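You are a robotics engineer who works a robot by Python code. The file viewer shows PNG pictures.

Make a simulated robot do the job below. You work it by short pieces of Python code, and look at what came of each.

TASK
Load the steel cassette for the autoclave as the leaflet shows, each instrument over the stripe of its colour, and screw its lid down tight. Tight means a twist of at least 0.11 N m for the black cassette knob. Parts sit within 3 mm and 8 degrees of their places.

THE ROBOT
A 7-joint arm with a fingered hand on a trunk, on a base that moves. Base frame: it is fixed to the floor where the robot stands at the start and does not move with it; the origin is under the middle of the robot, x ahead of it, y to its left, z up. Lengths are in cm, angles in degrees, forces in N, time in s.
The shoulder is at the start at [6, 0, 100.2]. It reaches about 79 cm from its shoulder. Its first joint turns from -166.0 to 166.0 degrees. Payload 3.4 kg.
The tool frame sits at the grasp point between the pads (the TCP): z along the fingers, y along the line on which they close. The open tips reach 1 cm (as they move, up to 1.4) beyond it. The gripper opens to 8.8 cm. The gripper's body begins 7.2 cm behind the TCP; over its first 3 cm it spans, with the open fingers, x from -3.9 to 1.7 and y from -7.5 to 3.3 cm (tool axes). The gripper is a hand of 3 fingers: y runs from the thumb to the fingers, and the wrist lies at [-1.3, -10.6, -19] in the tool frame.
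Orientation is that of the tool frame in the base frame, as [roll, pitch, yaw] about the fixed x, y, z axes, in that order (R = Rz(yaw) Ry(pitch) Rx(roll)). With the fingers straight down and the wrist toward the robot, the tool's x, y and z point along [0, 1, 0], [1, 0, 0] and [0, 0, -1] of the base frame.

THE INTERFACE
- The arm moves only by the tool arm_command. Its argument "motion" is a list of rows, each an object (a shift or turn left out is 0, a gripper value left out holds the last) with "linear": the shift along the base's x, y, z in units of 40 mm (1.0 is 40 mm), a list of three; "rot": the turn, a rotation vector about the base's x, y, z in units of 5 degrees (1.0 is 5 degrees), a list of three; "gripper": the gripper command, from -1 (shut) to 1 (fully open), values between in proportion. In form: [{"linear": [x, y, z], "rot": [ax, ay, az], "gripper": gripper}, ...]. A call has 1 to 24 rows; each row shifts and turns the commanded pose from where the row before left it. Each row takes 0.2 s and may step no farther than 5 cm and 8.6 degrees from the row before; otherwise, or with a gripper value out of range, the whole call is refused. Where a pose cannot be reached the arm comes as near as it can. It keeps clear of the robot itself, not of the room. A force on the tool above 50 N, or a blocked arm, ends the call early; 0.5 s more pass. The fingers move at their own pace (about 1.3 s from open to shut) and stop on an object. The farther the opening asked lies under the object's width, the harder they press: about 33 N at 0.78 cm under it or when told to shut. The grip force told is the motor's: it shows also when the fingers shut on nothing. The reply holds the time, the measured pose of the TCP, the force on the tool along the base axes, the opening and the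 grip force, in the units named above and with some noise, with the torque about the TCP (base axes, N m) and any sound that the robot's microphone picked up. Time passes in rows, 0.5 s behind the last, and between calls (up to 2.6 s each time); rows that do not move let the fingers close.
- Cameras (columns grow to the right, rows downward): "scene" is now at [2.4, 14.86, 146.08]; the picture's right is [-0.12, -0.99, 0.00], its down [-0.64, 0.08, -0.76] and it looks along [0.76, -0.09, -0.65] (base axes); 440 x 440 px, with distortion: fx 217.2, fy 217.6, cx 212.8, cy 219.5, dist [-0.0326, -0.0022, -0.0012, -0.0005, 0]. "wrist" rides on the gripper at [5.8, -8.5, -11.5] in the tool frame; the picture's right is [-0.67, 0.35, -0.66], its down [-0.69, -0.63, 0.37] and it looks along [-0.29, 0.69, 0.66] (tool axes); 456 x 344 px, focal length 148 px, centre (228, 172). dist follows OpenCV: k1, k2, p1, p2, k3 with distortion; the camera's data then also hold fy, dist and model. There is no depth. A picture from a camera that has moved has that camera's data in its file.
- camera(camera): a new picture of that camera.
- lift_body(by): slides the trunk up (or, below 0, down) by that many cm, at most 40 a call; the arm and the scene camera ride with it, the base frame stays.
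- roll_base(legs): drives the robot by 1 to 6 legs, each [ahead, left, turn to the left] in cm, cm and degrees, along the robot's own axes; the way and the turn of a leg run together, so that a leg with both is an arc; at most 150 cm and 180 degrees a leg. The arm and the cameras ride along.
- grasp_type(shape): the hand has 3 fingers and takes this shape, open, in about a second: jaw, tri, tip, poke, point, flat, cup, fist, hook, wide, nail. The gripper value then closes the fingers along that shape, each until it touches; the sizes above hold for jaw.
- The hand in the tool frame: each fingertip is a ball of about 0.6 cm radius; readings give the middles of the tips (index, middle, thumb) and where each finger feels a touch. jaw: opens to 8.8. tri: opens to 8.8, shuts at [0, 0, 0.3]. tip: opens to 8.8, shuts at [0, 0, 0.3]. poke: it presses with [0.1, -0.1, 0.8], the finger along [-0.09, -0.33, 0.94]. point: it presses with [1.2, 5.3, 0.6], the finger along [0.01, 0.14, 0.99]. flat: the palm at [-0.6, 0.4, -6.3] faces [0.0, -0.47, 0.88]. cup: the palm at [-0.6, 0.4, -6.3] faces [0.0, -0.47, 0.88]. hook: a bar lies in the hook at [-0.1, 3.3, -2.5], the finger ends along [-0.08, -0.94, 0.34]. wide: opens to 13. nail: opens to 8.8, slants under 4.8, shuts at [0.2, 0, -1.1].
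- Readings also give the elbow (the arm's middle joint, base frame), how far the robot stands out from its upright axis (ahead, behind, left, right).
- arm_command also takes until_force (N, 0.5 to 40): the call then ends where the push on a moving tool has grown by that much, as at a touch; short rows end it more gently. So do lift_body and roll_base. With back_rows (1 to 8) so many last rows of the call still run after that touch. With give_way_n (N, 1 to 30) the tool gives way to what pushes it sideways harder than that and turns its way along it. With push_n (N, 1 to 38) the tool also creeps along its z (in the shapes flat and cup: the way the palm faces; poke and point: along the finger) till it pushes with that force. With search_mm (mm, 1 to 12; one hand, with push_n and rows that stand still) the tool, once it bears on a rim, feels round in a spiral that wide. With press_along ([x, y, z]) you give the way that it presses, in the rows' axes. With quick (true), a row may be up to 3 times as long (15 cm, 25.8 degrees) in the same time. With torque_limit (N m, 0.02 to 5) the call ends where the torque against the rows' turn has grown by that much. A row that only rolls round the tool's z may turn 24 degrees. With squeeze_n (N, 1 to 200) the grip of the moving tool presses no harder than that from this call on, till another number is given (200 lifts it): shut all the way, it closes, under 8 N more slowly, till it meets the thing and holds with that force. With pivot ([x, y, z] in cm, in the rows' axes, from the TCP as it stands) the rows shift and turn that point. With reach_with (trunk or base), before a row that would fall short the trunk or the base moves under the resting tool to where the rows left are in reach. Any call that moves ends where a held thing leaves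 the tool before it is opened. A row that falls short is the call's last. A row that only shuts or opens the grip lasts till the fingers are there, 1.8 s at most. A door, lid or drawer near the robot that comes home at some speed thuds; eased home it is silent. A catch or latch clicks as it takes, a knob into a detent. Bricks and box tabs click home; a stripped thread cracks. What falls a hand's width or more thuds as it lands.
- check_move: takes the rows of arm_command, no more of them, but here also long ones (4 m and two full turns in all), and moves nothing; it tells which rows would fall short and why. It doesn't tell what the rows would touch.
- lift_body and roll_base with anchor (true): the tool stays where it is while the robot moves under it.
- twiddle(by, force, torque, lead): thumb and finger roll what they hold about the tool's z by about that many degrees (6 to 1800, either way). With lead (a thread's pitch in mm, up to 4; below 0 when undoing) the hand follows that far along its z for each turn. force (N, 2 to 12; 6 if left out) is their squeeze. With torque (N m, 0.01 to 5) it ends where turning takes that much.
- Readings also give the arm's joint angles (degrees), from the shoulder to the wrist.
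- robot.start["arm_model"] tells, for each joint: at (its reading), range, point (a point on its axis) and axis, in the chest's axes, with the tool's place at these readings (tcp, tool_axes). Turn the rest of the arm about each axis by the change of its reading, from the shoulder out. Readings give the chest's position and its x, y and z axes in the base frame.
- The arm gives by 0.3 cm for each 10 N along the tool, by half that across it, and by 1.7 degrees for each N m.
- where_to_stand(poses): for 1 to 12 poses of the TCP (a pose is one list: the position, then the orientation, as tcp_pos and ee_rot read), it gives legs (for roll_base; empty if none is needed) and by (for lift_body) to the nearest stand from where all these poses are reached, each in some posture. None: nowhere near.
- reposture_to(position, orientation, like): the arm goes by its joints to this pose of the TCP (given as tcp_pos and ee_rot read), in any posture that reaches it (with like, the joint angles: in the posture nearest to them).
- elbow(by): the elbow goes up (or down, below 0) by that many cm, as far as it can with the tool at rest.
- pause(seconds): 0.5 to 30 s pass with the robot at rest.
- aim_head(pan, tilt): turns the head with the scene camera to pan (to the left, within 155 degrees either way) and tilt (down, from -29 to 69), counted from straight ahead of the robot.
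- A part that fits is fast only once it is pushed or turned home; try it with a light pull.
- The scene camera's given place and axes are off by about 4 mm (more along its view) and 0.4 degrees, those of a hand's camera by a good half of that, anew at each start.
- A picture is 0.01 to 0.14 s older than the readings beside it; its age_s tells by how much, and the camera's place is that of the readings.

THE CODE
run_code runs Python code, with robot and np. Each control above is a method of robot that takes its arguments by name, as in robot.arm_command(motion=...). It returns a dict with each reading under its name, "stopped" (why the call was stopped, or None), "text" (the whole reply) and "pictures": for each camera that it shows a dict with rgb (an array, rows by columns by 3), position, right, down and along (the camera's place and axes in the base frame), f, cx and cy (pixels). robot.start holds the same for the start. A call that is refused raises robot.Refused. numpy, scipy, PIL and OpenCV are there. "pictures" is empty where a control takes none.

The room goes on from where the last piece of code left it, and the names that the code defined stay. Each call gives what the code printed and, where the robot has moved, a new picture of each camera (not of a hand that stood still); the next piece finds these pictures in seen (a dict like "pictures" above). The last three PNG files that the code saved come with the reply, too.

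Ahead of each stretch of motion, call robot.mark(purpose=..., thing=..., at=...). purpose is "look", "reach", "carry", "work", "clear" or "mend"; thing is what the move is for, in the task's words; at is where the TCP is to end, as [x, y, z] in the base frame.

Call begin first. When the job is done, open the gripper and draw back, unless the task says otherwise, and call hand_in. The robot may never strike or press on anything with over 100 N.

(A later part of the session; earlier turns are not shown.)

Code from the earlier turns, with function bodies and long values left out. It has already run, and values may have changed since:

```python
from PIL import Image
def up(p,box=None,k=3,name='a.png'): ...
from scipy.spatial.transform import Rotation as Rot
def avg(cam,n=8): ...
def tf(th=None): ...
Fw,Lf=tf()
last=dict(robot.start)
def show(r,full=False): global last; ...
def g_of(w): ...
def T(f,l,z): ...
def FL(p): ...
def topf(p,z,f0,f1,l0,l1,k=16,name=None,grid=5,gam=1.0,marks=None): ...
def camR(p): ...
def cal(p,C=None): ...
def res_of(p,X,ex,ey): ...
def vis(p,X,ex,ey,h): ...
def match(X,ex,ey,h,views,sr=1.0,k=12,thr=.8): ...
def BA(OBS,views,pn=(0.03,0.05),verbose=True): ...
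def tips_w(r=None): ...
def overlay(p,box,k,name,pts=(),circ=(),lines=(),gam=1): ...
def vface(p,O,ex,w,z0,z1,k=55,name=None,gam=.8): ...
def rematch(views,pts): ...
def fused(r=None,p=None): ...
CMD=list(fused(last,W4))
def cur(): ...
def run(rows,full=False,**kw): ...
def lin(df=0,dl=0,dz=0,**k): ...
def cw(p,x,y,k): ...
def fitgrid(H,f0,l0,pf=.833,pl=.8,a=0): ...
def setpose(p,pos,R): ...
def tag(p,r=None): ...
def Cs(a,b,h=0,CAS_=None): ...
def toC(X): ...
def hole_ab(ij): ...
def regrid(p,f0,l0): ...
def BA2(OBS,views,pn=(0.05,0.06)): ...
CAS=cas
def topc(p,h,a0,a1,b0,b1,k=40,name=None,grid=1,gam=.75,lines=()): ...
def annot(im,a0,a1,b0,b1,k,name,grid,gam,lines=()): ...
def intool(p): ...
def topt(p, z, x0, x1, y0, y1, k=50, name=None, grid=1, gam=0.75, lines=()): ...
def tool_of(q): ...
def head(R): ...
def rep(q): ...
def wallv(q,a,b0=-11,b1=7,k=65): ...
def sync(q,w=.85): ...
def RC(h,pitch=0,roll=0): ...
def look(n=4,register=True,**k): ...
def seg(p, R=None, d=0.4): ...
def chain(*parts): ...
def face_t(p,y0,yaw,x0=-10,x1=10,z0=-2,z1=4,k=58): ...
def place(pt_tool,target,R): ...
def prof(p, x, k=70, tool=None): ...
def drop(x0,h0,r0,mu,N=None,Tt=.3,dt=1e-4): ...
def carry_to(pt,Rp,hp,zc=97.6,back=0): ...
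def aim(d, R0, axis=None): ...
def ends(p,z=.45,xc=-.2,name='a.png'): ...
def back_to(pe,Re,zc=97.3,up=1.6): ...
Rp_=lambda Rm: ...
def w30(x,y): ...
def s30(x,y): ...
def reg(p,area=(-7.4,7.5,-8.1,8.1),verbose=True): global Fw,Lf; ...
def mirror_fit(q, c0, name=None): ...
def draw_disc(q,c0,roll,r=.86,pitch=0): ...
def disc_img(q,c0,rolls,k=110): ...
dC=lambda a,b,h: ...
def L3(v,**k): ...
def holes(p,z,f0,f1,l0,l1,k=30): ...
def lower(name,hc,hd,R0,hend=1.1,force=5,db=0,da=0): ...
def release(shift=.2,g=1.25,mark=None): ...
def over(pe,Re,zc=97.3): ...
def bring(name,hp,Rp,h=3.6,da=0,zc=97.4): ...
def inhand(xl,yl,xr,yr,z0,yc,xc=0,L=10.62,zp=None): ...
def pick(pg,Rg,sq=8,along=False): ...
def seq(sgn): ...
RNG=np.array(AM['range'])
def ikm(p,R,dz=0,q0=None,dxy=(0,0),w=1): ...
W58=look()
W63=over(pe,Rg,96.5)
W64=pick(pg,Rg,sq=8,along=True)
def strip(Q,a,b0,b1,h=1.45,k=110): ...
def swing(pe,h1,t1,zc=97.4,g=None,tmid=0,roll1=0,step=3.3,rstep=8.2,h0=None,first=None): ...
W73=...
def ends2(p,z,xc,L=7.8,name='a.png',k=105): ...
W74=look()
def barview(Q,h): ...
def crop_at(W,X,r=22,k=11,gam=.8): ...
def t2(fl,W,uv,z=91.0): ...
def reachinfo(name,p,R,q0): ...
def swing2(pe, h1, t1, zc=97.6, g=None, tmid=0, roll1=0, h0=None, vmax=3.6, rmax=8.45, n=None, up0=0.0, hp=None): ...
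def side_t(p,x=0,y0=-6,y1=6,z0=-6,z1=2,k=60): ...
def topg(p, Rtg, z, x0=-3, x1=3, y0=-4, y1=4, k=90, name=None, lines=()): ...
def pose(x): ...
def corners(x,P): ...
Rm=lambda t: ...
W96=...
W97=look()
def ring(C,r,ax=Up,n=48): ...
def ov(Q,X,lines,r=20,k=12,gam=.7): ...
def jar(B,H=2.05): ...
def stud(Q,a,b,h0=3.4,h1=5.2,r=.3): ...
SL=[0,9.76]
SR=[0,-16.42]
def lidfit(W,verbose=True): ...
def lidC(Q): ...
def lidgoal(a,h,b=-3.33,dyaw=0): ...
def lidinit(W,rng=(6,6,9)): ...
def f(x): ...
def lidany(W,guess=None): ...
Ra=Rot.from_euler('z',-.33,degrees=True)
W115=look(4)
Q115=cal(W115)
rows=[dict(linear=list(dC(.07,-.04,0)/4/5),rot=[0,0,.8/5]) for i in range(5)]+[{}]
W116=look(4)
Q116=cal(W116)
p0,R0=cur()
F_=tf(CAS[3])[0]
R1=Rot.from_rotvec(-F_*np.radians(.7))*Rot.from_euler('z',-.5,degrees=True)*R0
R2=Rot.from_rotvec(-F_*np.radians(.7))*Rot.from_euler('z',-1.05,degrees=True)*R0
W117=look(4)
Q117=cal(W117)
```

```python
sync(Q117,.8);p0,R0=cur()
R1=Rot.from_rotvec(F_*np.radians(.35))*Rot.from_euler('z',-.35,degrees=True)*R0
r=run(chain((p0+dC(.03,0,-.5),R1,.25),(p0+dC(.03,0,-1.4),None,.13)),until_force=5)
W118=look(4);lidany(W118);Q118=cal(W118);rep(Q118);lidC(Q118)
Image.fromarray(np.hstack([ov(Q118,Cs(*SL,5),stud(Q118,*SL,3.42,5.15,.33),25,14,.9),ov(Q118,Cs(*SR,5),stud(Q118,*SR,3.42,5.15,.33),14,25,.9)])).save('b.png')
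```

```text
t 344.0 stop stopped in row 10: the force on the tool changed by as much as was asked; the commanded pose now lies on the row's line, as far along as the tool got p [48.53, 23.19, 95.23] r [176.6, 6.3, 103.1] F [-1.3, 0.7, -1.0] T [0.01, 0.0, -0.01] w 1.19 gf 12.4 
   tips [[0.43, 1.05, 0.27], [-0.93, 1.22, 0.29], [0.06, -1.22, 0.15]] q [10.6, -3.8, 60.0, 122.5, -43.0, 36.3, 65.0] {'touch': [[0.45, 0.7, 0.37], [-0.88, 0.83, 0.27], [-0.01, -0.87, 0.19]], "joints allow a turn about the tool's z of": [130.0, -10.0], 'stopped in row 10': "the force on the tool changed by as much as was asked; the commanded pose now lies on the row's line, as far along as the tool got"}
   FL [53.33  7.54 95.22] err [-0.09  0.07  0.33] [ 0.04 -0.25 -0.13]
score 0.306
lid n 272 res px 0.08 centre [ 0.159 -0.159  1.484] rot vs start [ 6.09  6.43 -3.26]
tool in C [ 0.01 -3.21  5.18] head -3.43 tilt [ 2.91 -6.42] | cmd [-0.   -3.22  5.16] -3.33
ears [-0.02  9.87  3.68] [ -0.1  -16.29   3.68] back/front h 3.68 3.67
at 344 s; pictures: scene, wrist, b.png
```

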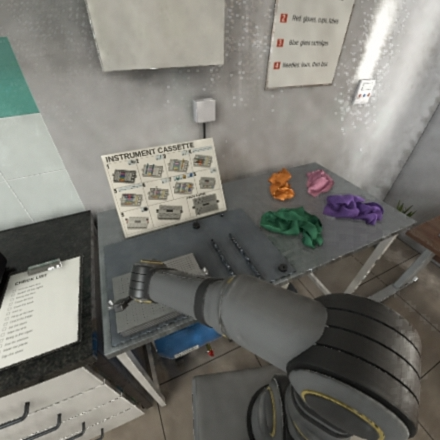

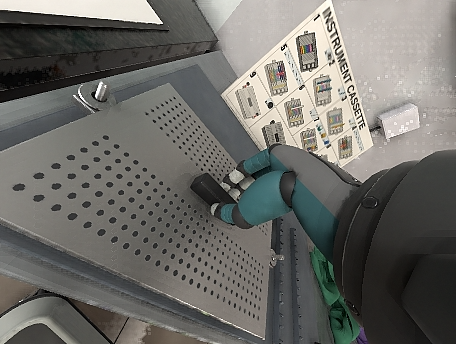

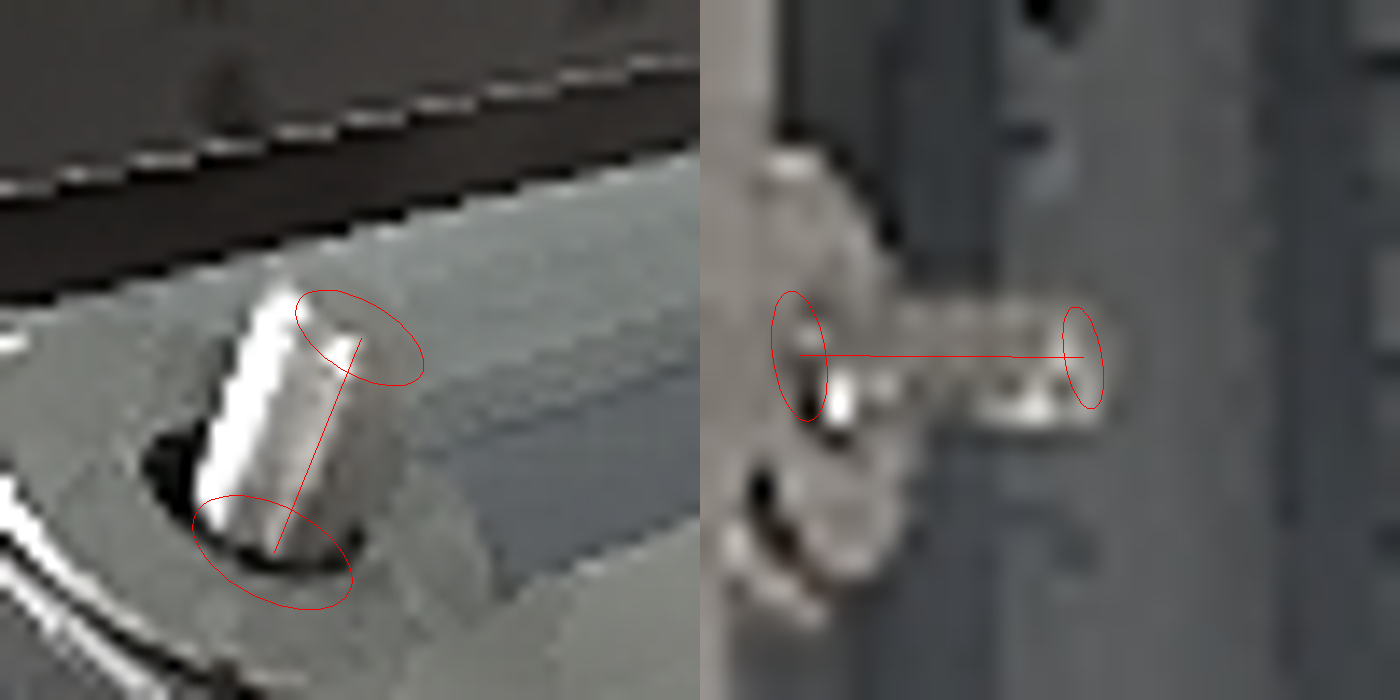

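```python
sync(Q118,.7);p0,R0=cur()
robot.mark(purpose='clear',thing='lid',at=list((p0+[0,0,2.6]).round(1)))
r=run([L3(dC(0,0,.05),gripper=g_of(2.2)),L3(dC(0,0,.15)),L3(dC(0,0,.8)),L3(dC(0,0,1.5))])
W119=look(4);Q119=cal(W119);topc(Q119,3.68,-9,9,-19,13,36,'b.png',grid=2,gam=1)
def knob(B,H=1.5,r=1.45):return [ring(B,r),ring(B+[0,0,H],r),ring(B+[0,0,H],.33)]
KA=T(45.95,-29.45,89.7);KB=T(75.9,-11.6,89.7)
top=np.hstack([ov(cal(W),KA+[0,0,.7],knob(KA),22,8,.5) for W in(W58,W63,W73,W74)])
bot=np.hstack([ov(cal(W),KB+[0,0,.7],knob(KB),22,8,.5) for W in(W63,W64,W96,W97)])
Image.fromarray(np.vstack([top,bot])).save('a.png')
```

```text
t 346.3 stop None p [48.5, 23.03, 97.55] r [176.6, 6.3, 103.1] F [0.3, -0.5, 0.6] T [-0.04, -0.04, 0.04] w 2.14 gf 0.0 
   tips [[0.47, 1.73, 0.27], [-0.92, 1.73, 0.29], [0.02, -1.75, 0.34]] q [8.8, -7.7, 56.7, 120.1, -34.3, 38.1, 56.5] {"joints allow a turn about the tool's z of": [120.0, -180.0]}
   FL [53.24  7.47 97.59] err [-0.1  -0.08 -0.14] [-0.03 -0.1  -0.08]
at 346 s; pictures: scene, wrist, b.png, a.png
```

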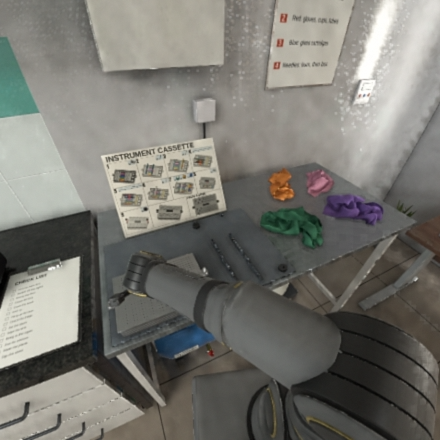

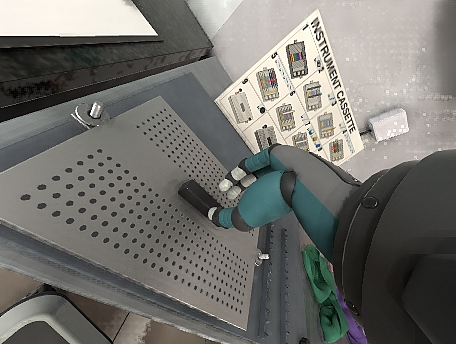

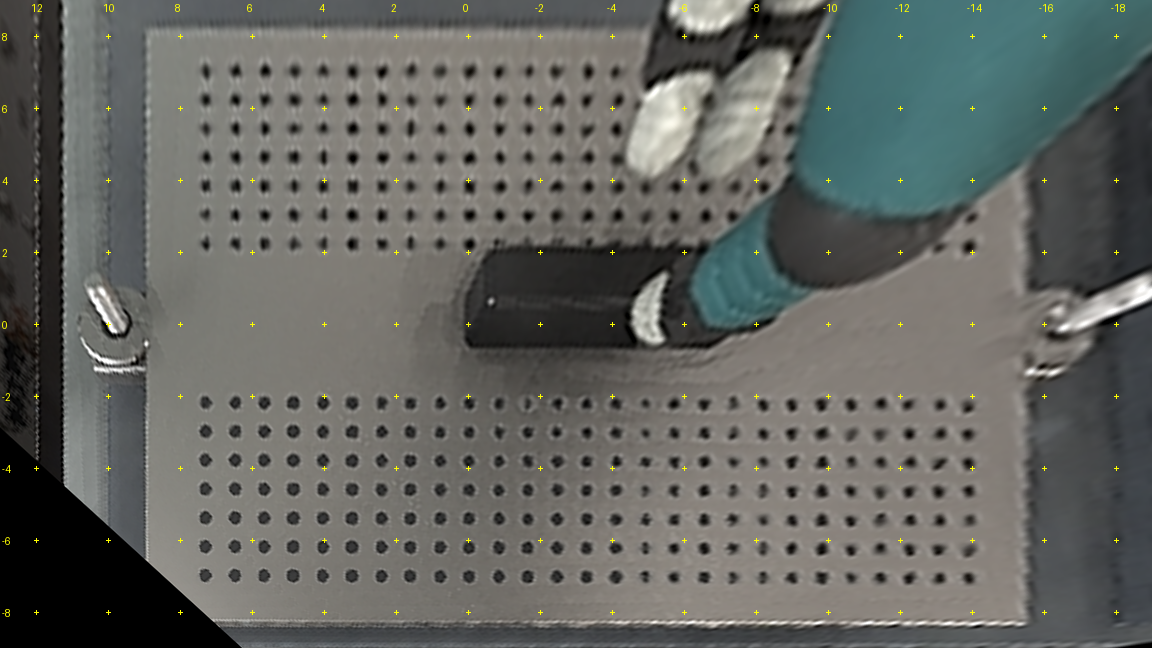

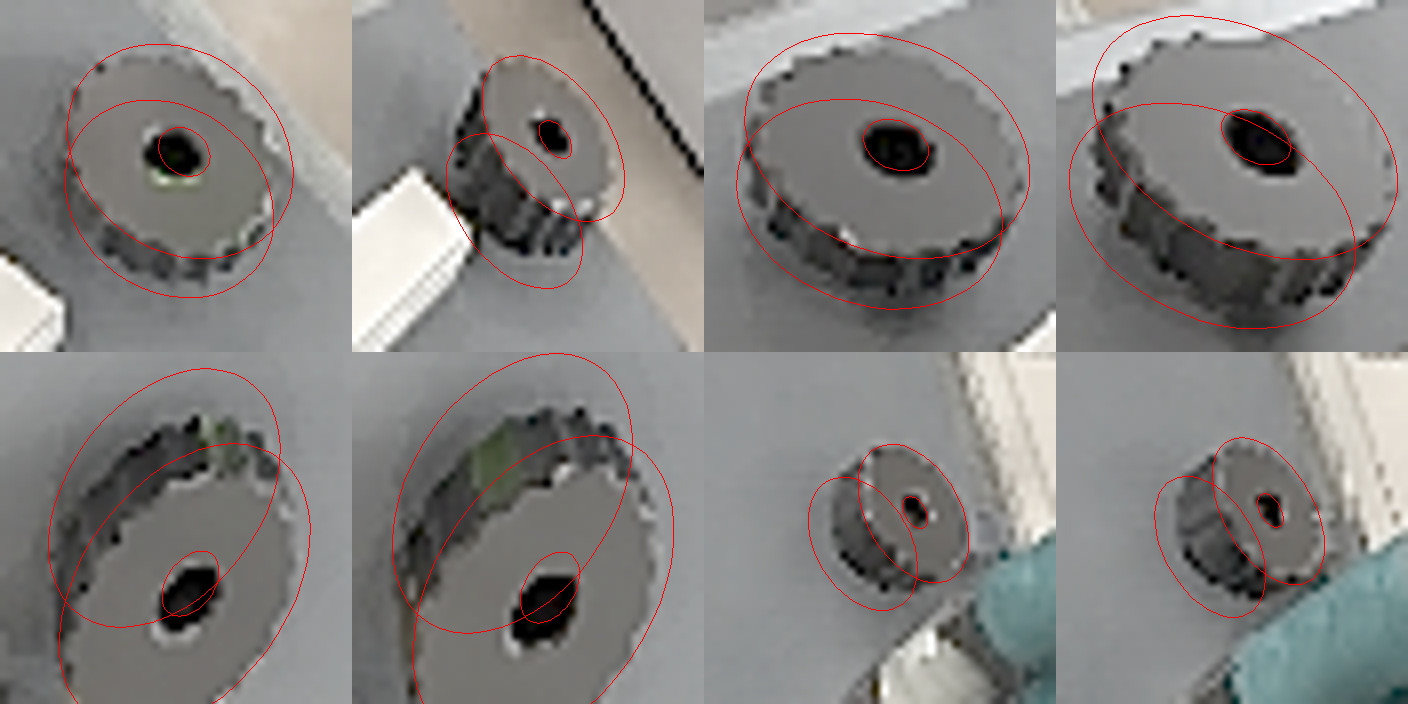

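```python
S=avg('scene',8);up(S,None,2.5,'a.png')
W=look(4);up(W,None,2.4,'b.png')
print(CAS, FL(Cs(*SL,3.68)), FL(Cs(*SR,3.68)))
```

```text
[47.69575882 26.22661854 90.05698271 16.94642934] [53.43330765 20.52321377 93.73698271] [53.22606104 -5.65596592 93.73698271]
at 346 s; pictures: a.png, b.png
```

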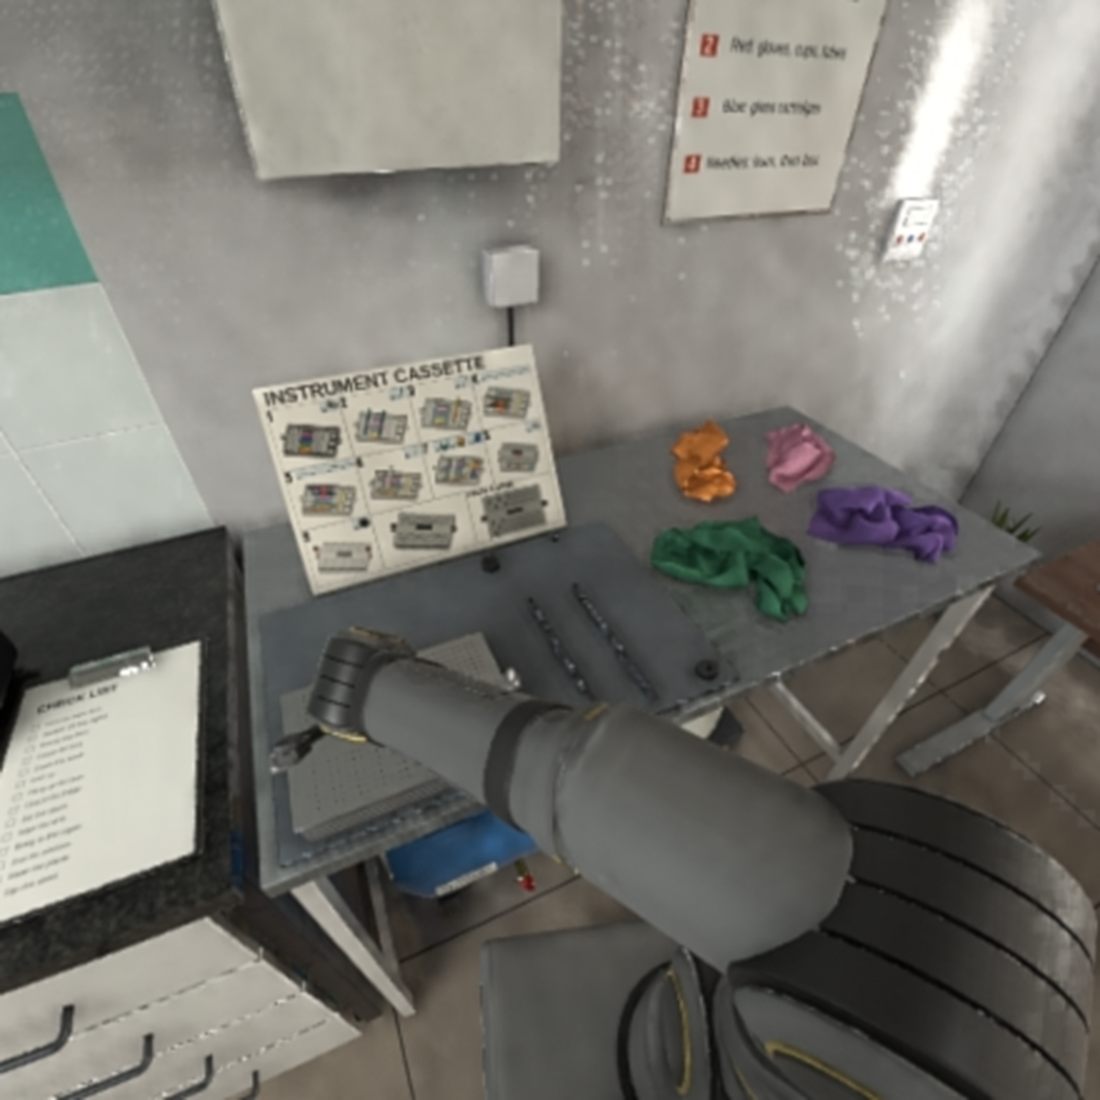

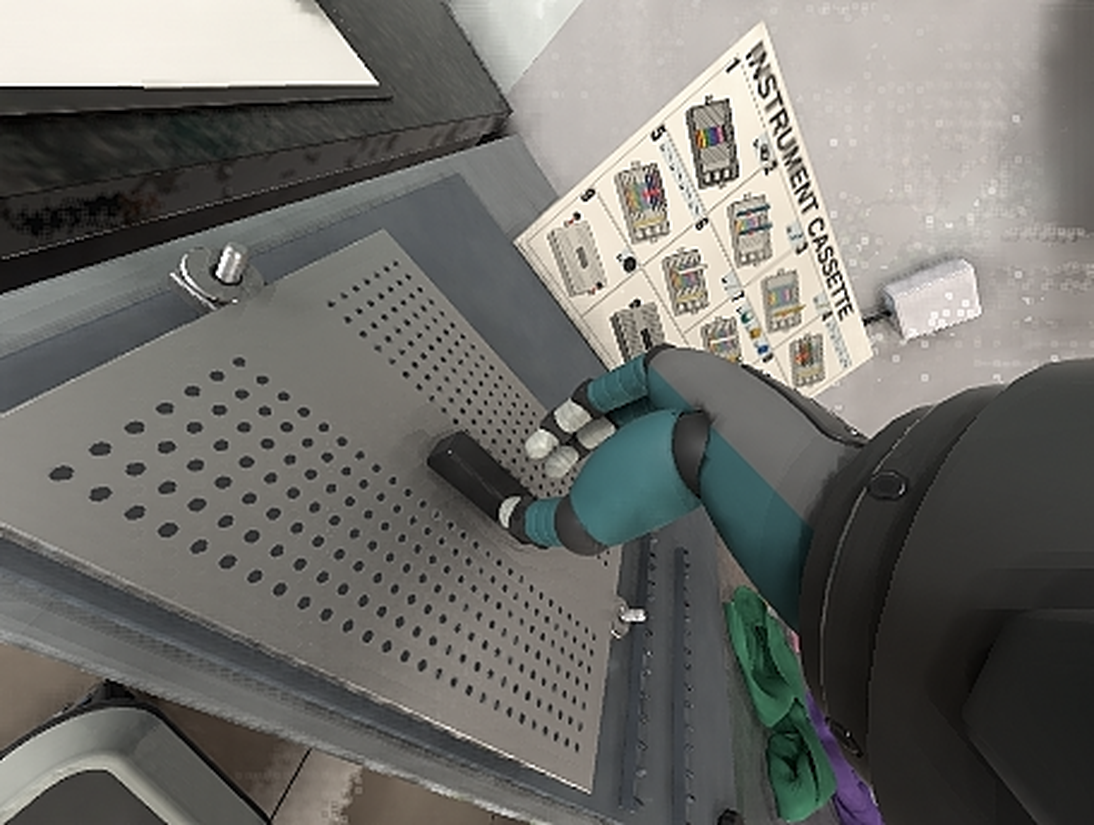

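```python
KA=T(45.97,-29.4,89.7);KB=T(76.0,-11.55,89.7)
Q=cal(S)
a=ov(Q,KA+[0,0,.7],knob(KA),r=14,k=16,gam=.6);b=ov(Q,KB+[0,0,.7],knob(KB),r=14,k=16,gam=.6)
Image.fromarray(np.hstack([a,b])).save('a.png')
up(W,(215,70,290,150),11,'b.png')
Q=cal(W)
a=ov(Q,Cs(*SL,4.4),stud(Q,*SL,3.68,5.15,.33),r=22,k=11);b=ov(Q,Cs(*SR,4.4),stud(Q,*SR,3.68,5.15,.33),r=22,k=11)
Image.fromarray(np.hstack([a,b])).save('c.png')
print(last['text'])
```

```text
t: 346.3
tcp_pos: [48.5, 23.03, 97.55]
ee_rot: [176.6, 6.3, 103.1]
wrist_force: [0.3, -0.5, 0.6]
torque: [-0.04, -0.04, 0.04]
width: 2.14
gripper_force: 0.0
shape: jaw
fingertips: [[0.47, 1.73, 0.27], [-0.92, 1.73, 0.29], [0.02, -1.75, 0.34]]
joint angles: [8.8, -7.7, 56.7, 120.1, -34.3, 38.1, 56.5]
elbow: [16.36, 0.02, 126.53]
joints allow a turn about the tool's z of: [120.0, -180.0]
trunk travel left (down, up): [-47.6, 11.4]
robot x, y, heading: [11.8, -3.1, 0.0]
stands out: [41.9, 26.6, 32.5, 26.6]
chest position: [11.5, -2.87, 100.31]
chest axes: [[1.0, 0.0, 0.0006], [0.0, 1.0, -0.0009], [-0.0006, 0.0009, 1.0]]
head pan, tilt: [-6.7, 40.4]
at 346 s; pictures: a.png, b.png, c.png
```

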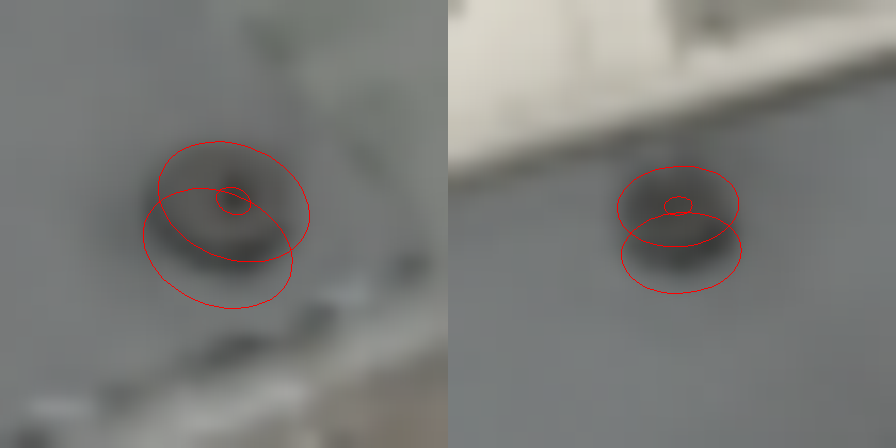

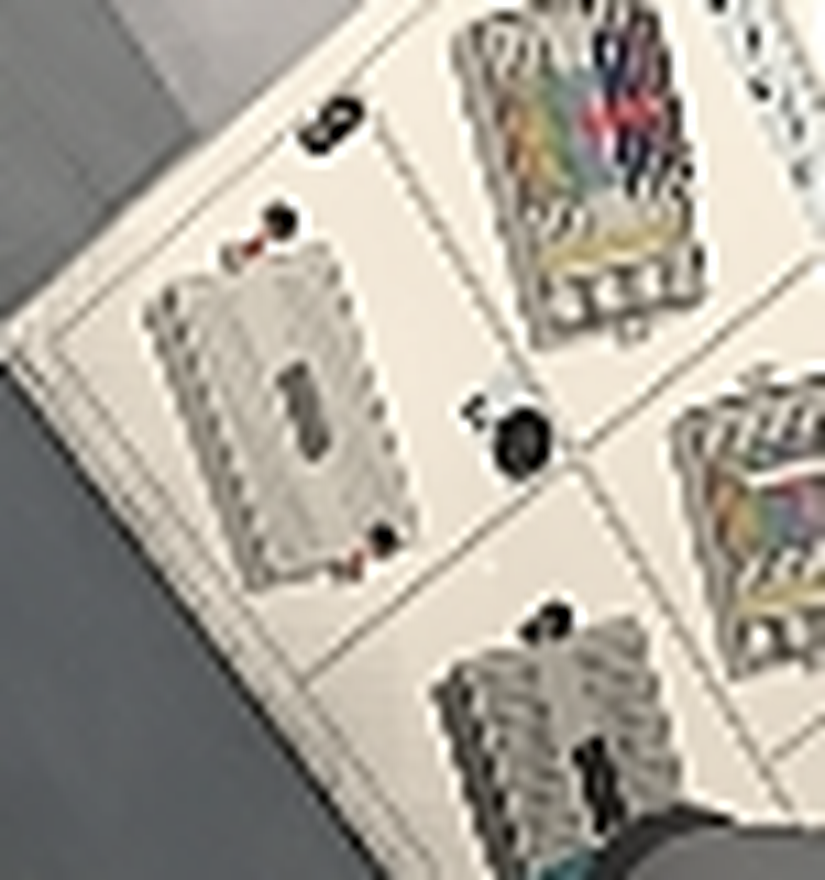

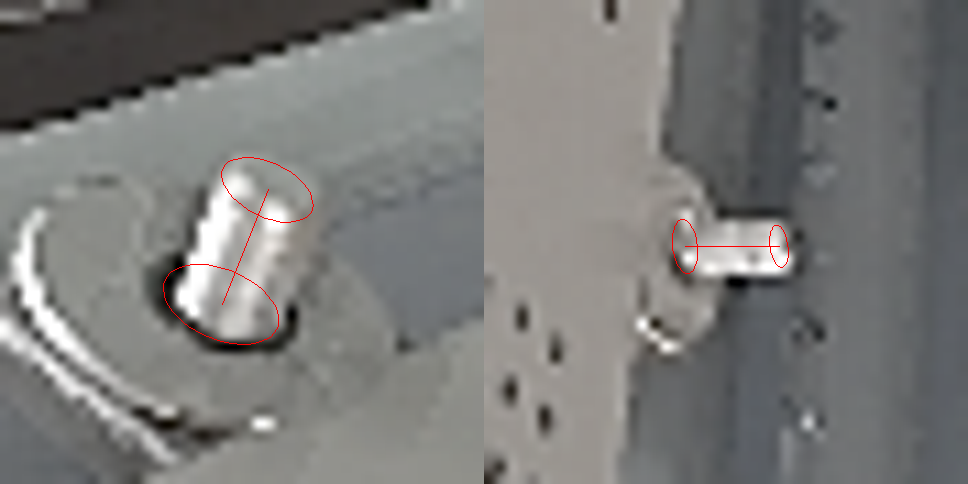

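```python
pA=T(45.97,-29.4,93.3)
robot.mark(purpose='reach',thing='black cassette knob',at=[float(x) for x in T(45.97,-29.4,91.0)])
r=show(robot.grasp_type(shape='tip'))
p,R=fused();CMD[0]=p;CMD[1]=R
rows=swing2(pA,CAS[3],0,zc=98.2,g=g_of(4.0))
for s in swing2.S: print(toC(s[0]).round(1),end=' ')
print()
if rows:
    r=run(rows,until_force=None) if False else run(rows)
    W=look(4);up(W,None,2.4,'a.png')
    Q=cal(W);rep(Q)
    topf(Q,91.2,42,50,-33.4,-25.4,k=90,name='b.png',grid=1,gam=.6)
    Image.fromarray(ov(Q,KA+[0,0,.7],knob(KA),r=26,k=14,gam=.6)).save('c.png')
```

```text
t 347.2 stop None p [48.51, 23.01, 97.59] r [176.6, 6.3, 103.1] F [-0.6, 0.0, 0.2] T [-0.01, 0.01, 0.02] w 8.47 gf 0.1 
   tips [[0.02, 4.8, 0.18], [-0.78, -0.42, -3.8], [-0.05, -4.95, 0.18]] q [8.8, -7.7, 56.6, 120.1, -34.1, 38.1, 56.3] 
13 rows every row is in reach max rot 1.41
[-0.1 -3.3  7.5] [-0.6 -5.9  8.1] [-1.2 -9.4  8.1] [ -1.9 -12.8   8.1] [ -2.5 -16.2   8.1] [ -3.2 -19.7   8.1] [ -3.8 -23.1   8.1] [ -4.5 -26.6   8.1] [ -5.1 -30.    8.1] [ -5.8 -33.5   8.1] [ -6.4 -36.9   8.1] [ -7.  -39.8   6.8] [ -7.1 -40.2   4.6] [ -7.1 -40.2   3.2] 
t 351.0 stop None p [52.59, -14.11, 93.27] r [-179.9, 0.2, 106.9] F [0.0, -0.2, 0.6] T [0.01, 0.01, 0.01] w 4.05 gf 0.1 
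   tips [[-0.02, 2.6, 0.33], [-0.73, -0.27, -3.97], [-0.06, -2.73, 0.26]] q [-24.5, -5.8, -53.9, 126.7, 37.8, 36.3, -74.1] {"joints allow a turn about the tool's z of": [20.0, -170.0]}
   FL [ 45.96 -29.2   93.22] err [-0.01  0.2  -0.08] [-0.17  0.16 -0.11]
tool in C [ -7.02 -40.03   3.2 ] head -0.1 tilt [-0.15 -0.16] | cmd [ -7.07 -40.17   3.22] 0.0
at 351 s; pictures: scene, wrist, a.png, b.png, c.png
```

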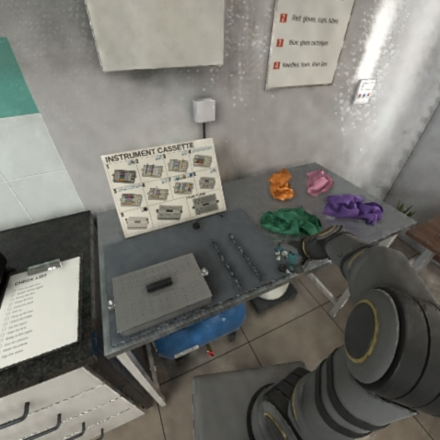

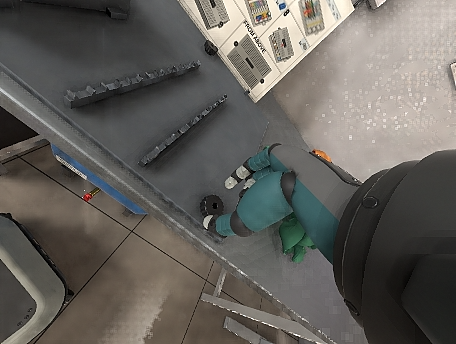

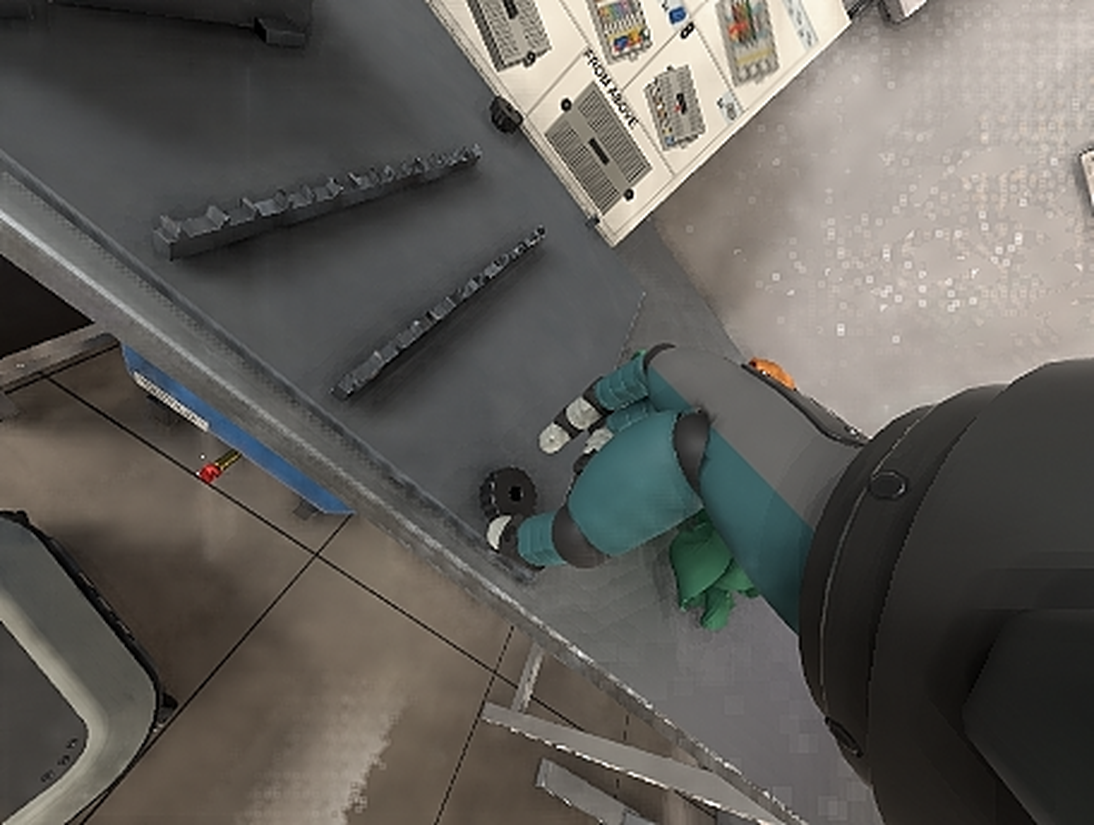

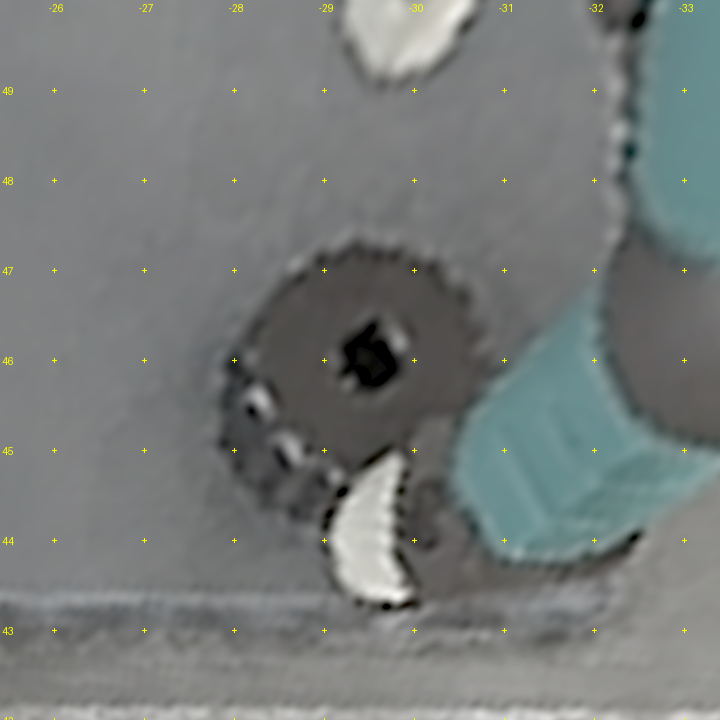

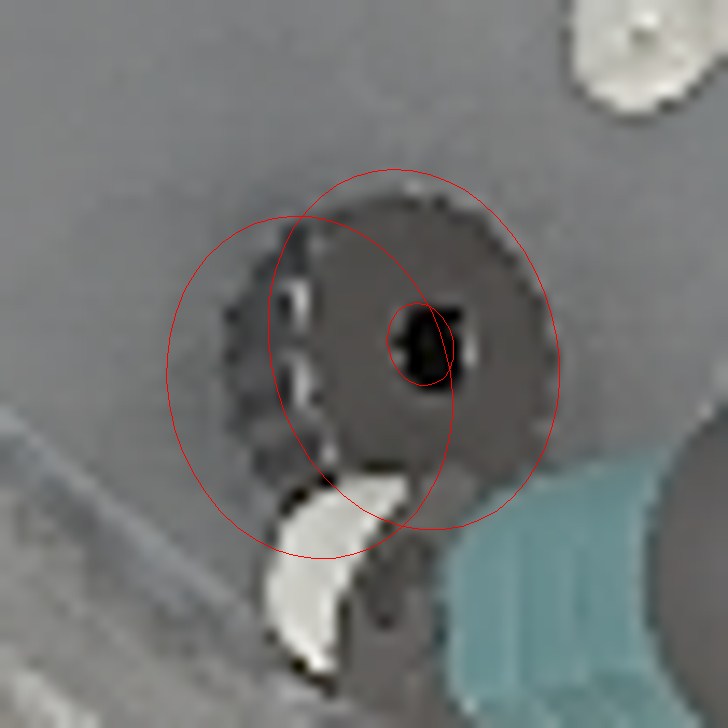

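```python
WA0=W
def ray(Q,X):
    d=np.array(X)-Q['position'];return np.array(Q['position']),d/np.linalg.norm(d)
def tri2(rs,ws=None):
    A=np.zeros((3,3));b=np.zeros(3)
    for i,(o,d) in enumerate(rs):
        M=(np.eye(3)-np.outer(d,d))*(ws[i] if ws else 1);A+=M;b+=M@o
    X=np.linalg.solve(A,b);return X,[np.linalg.norm(np.cross(X-o,d)).round(2) for o,d in rs]
X,e=tri2([ray(cal(W),T(46.02,-29.52,91.2)),ray(cal(S),T(45.97,-29.42,91.2))],[3,1]);print(FL(X),e)
Q=cal(W)
a=ov(Q,KB+[0,0,.7],knob(KB,1.5,1.3),r=14,k=20,gam=.6)
b=ov(Q,KA+[0,0,.7],[ring(T(46.02,-29.52,91.2),1.3),ring(T(46.02,-29.52,90.2),1.3),ring(T(46.02,-29.52,91.2),.33)],r=20,k=14,gam=.6)
Image.fromarray(np.hstack([a,b])).save('a.png')
print(robot.start['arm_model'].keys() if isinstance(robot.start['arm_model'],dict) else '')
print(RNG)
```

```text
[ 46.14341711 -29.61506283  90.97811847] [np.float64(0.02), np.float64(0.06)]
dict_keys(['at', 'range', 'point', 'axis', 'slides', 'tcp', 'tool_axes'])
[[-164.  164.]
 [ -84.  118.]
 [-147.  147.]
 [   2.  147.]
 [-164.  164.]
 [-115.  115.]
 [-172.  172.]]
at 351 s; pictures: a.png
```

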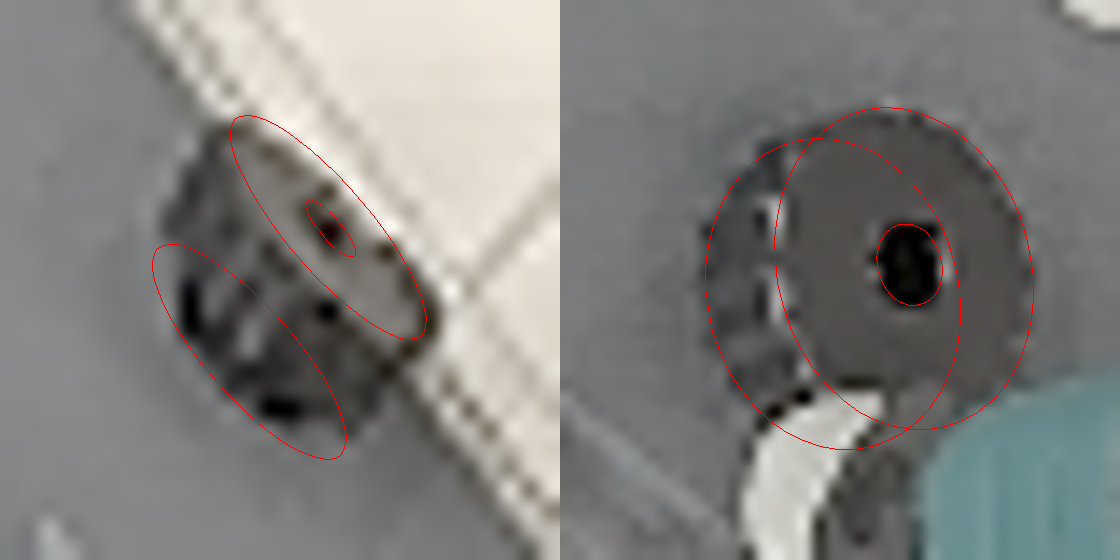

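```python
sync(cal(W),.7)
pg=T(46.06,-29.55,90.97);Rg=RC(0)
p0,_=cur();d=pg-p0
r=run(chain((p0+d*[1,1,.35],Rg,.6),(pg,Rg,.5)),until_force=3)
W=look(4);Q=cal(W);rep(Q);print(FL(tool_of(Q)[0]).round(2))
topf(Q,91.15,42,50,-33.4,-25.4,k=90,name='b.png',grid=1,gam=.6,marks=[FL(tool_of(Q)[0])])
up(W,(170,150,270,250),8,'a.png')
```

```text
t 352.5 stop None p [52.91, -14.3, 91.14] r [-179.8, 0.2, 106.9] F [-0.4, -0.3, -0.1] T [-0.02, 0.02, -0.02] w 4.05 gf 0.0 
   tips [[-0.02, 2.6, 0.33], [-0.73, -0.27, -3.97], [-0.06, -2.73, 0.26]] q [-24.9, -0.1, -56.2, 127.6, 48.7, 36.2, -84.4] {"joints allow a turn about the tool's z of": [10.0, -170.0]}
   FL [ 46.2  -29.51  91.08] err [0.14 0.04 0.11] [-0.18  0.18 -0.1 ]
tool in C [ -6.8  -40.31   1.07] head -0.07 tilt [-0.13 -0.18] | cmd [ -6.94 -40.36   0.94] 0.0
[ 46.23 -29.49  91.12]
at 352 s; pictures: scene, wrist, b.png, a.png
```

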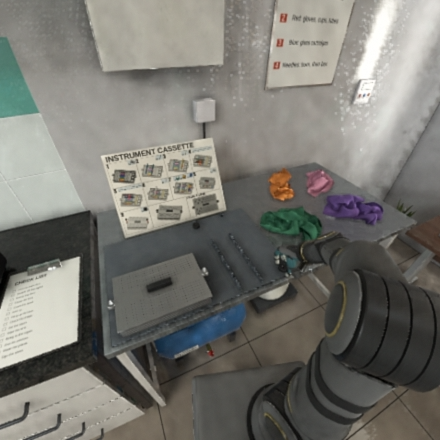

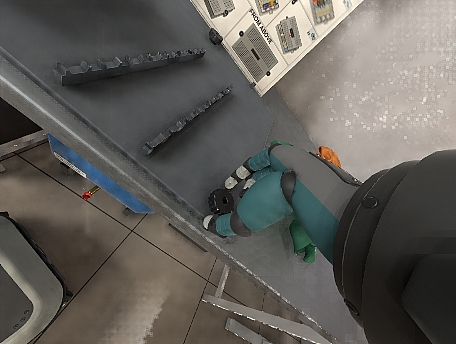

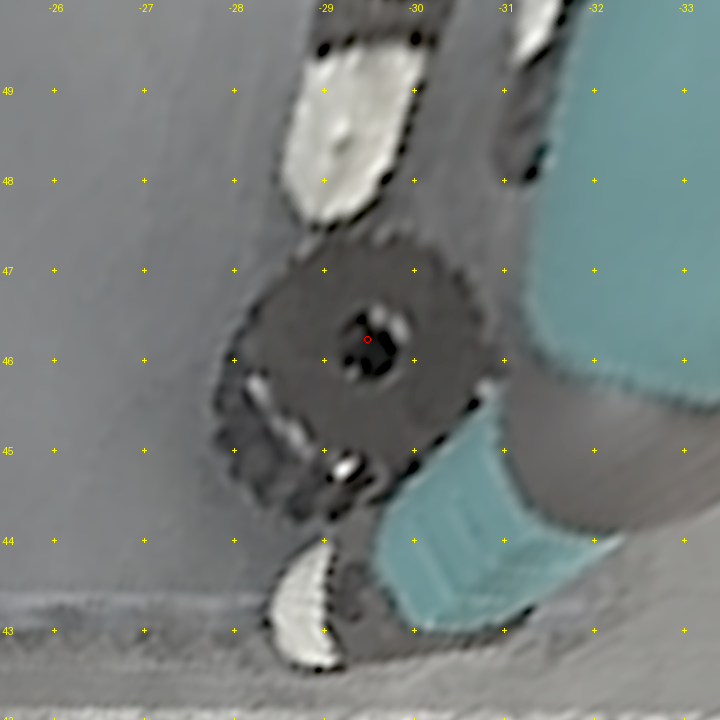

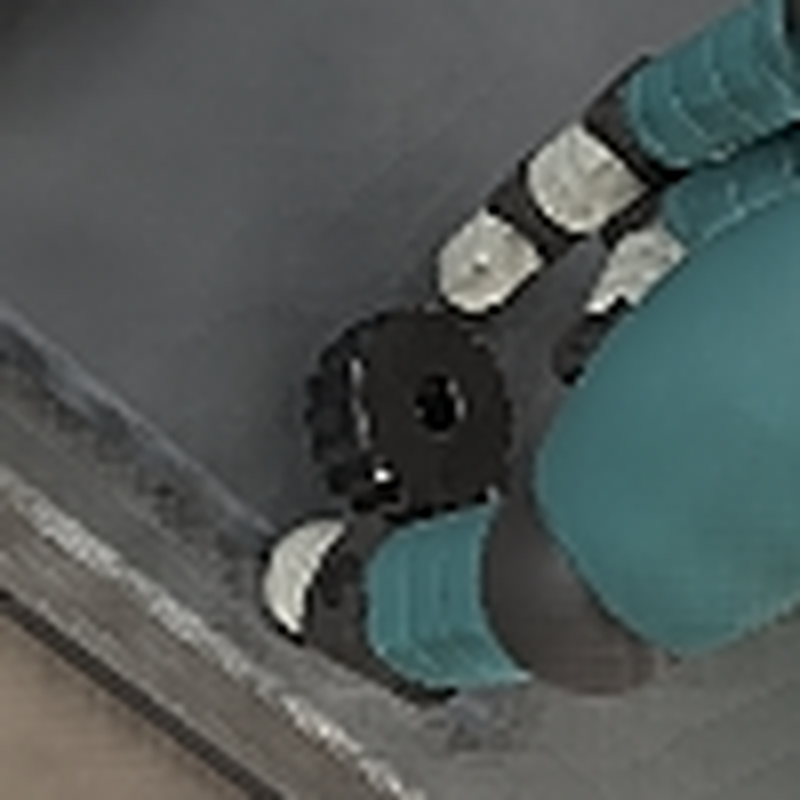

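```python
r=run([L3(-Fw*.04+[0,0,-.14]),dict(gripper=-1)],squeeze_n=7)
W=look(4);Q=cal(W);rep(Q);print(FL(tool_of(Q)[0]).round(2))
topf(Q,91.15,42,50,-33.4,-25.4,k=90,name='b.png',grid=1,gam=.6,marks=[FL(tool_of(Q)[0])])
up(W,(170,150,270,250),8,'a.png')
```

```text
t 354.0 stop None p [52.81, -14.29, 90.86] r [-179.9, 0.2, 106.9] F [-0.5, -0.2, 0.1] T [0.0, 0.03, -0.01] w 2.31 gf 7.4 
   tips [[-0.06, 1.47, 0.2], [-0.77, -0.39, -4.26], [-0.04, -1.89, 0.16]] q [-24.9, 0.2, -56.2, 127.9, 49.6, 36.1, -85.3] {'touch': [[-0.01, 1.19, 0.35], None, [-0.03, -1.36, 0.27]], "joints allow a turn about the tool's z of": [10.0, -170.0]}
   FL [ 46.15 -29.44  90.84] err [ 0.09  0.1  -0.02] [-0.16  0.11 -0.04]
tool in C [ -6.89 -40.26   0.76] head -0.04 tilt [-0.08 -0.15] | cmd [ -6.96 -40.34   0.8 ] 0.0
[ 46.15 -29.44  90.82]
at 354 s; pictures: scene, wrist, b.png, a.png
```

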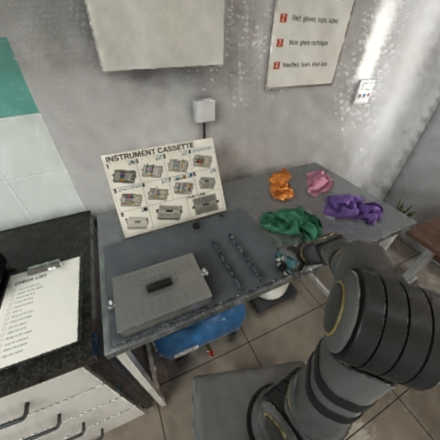

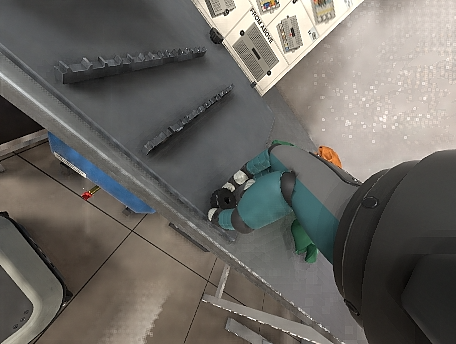

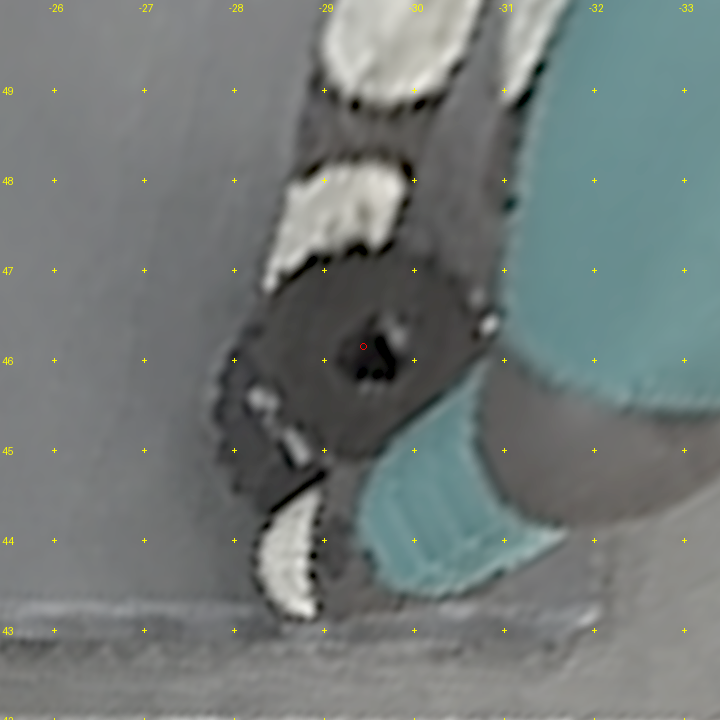

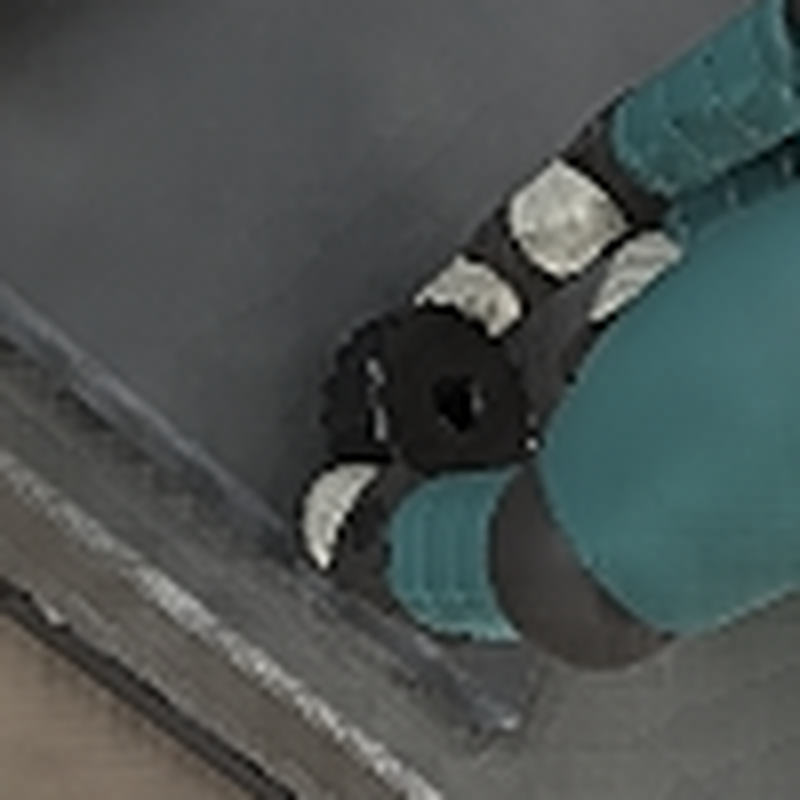

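```python
WA1=W
kc=np.array([-0.05,-0.085,1.13])   # knob bottom centre in tool
Rg=RC(0)
pe=place(kc,Cs(*SR,5.15+.75),Rg)
robot.mark(purpose='carry',thing='black cassette knob',at=[float(x) for x in place(kc,Cs(*SR,5.0),Rg)])
rows=swing2(pe,CAS[3],0,zc=97.8,vmax=3.0)
for s in swing2.S: print(toC(s[0]).round(1),end=' ')
print()
if rows:
    r=run(rows)
    W=look(4);up(W,None,2.4,'a.png')
    Q=cal(W);P_,R_=rep(Q)
    kb=P_+R_.apply(kc);print('knob bottom in C',toC(kb).round(2))
    Image.fromarray(ov(Q,Cs(*SR,5.6),stud(Q,*SR,3.68,5.15,.33)+[ring(kb+[0,0,1.46],1.3),ring(kb+[0,0,1.46],.33),ring(kb+[0,0,.46],1.3)],r=32,k=13,gam=.7)).save('b.png')
```

```text
13 rows every row is in reach max rot 0.0
[ -7.  -40.3   0.8] [ -7.  -40.3   1.8] [ -7.  -40.3   3.1] [ -6.9 -40.3   4.8] [ -6.7 -39.5   7. ] [ -6.  -37.1   7.7] [ -5.2 -34.4   7.7] [ -4.4 -31.7   7.7] [ -3.6 -28.9   7.7] [ -2.8 -26.2   7.7] [ -2.  -23.5   7.7] [ -1.2 -20.8   7.7] [ -0.4 -18.1   7.7] [  0.1 -16.4   7. ] 
t 357.9 stop None p [52.45, 10.63, 97.11] r [179.9, -0.2, 106.9] F [0.1, -0.4, -0.4] T [0.01, 0.01, 0.01] w 2.3 gf 7.1 
   tips [[-0.06, 1.47, 0.2], [-0.69, -0.2, -4.87], [0.14, -1.87, 0.22]] q [-15.2, -13.3, 4.1, 129.0, -0.9, 27.2, 3.4] {'touch': [[0.03, 1.14, 0.29], None, [0.1, -1.4, 0.24]], "joints allow a turn about the tool's z of": [160.0, -170.0]}
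   FL [53.21 -5.59 97.05] err [-0.1   0.02 -0.04] [ 0.25 -0.09 -0.06]
tool in C [ -0.   -16.4    7.03] head -0.07 tilt [0.09 0.25] | cmd [  0.06 -16.37   7.02] -0.0
knob bottom in C [ -0.08 -16.45   5.9 ]
at 358 s; pictures: scene, wrist, a.png, b.png
```

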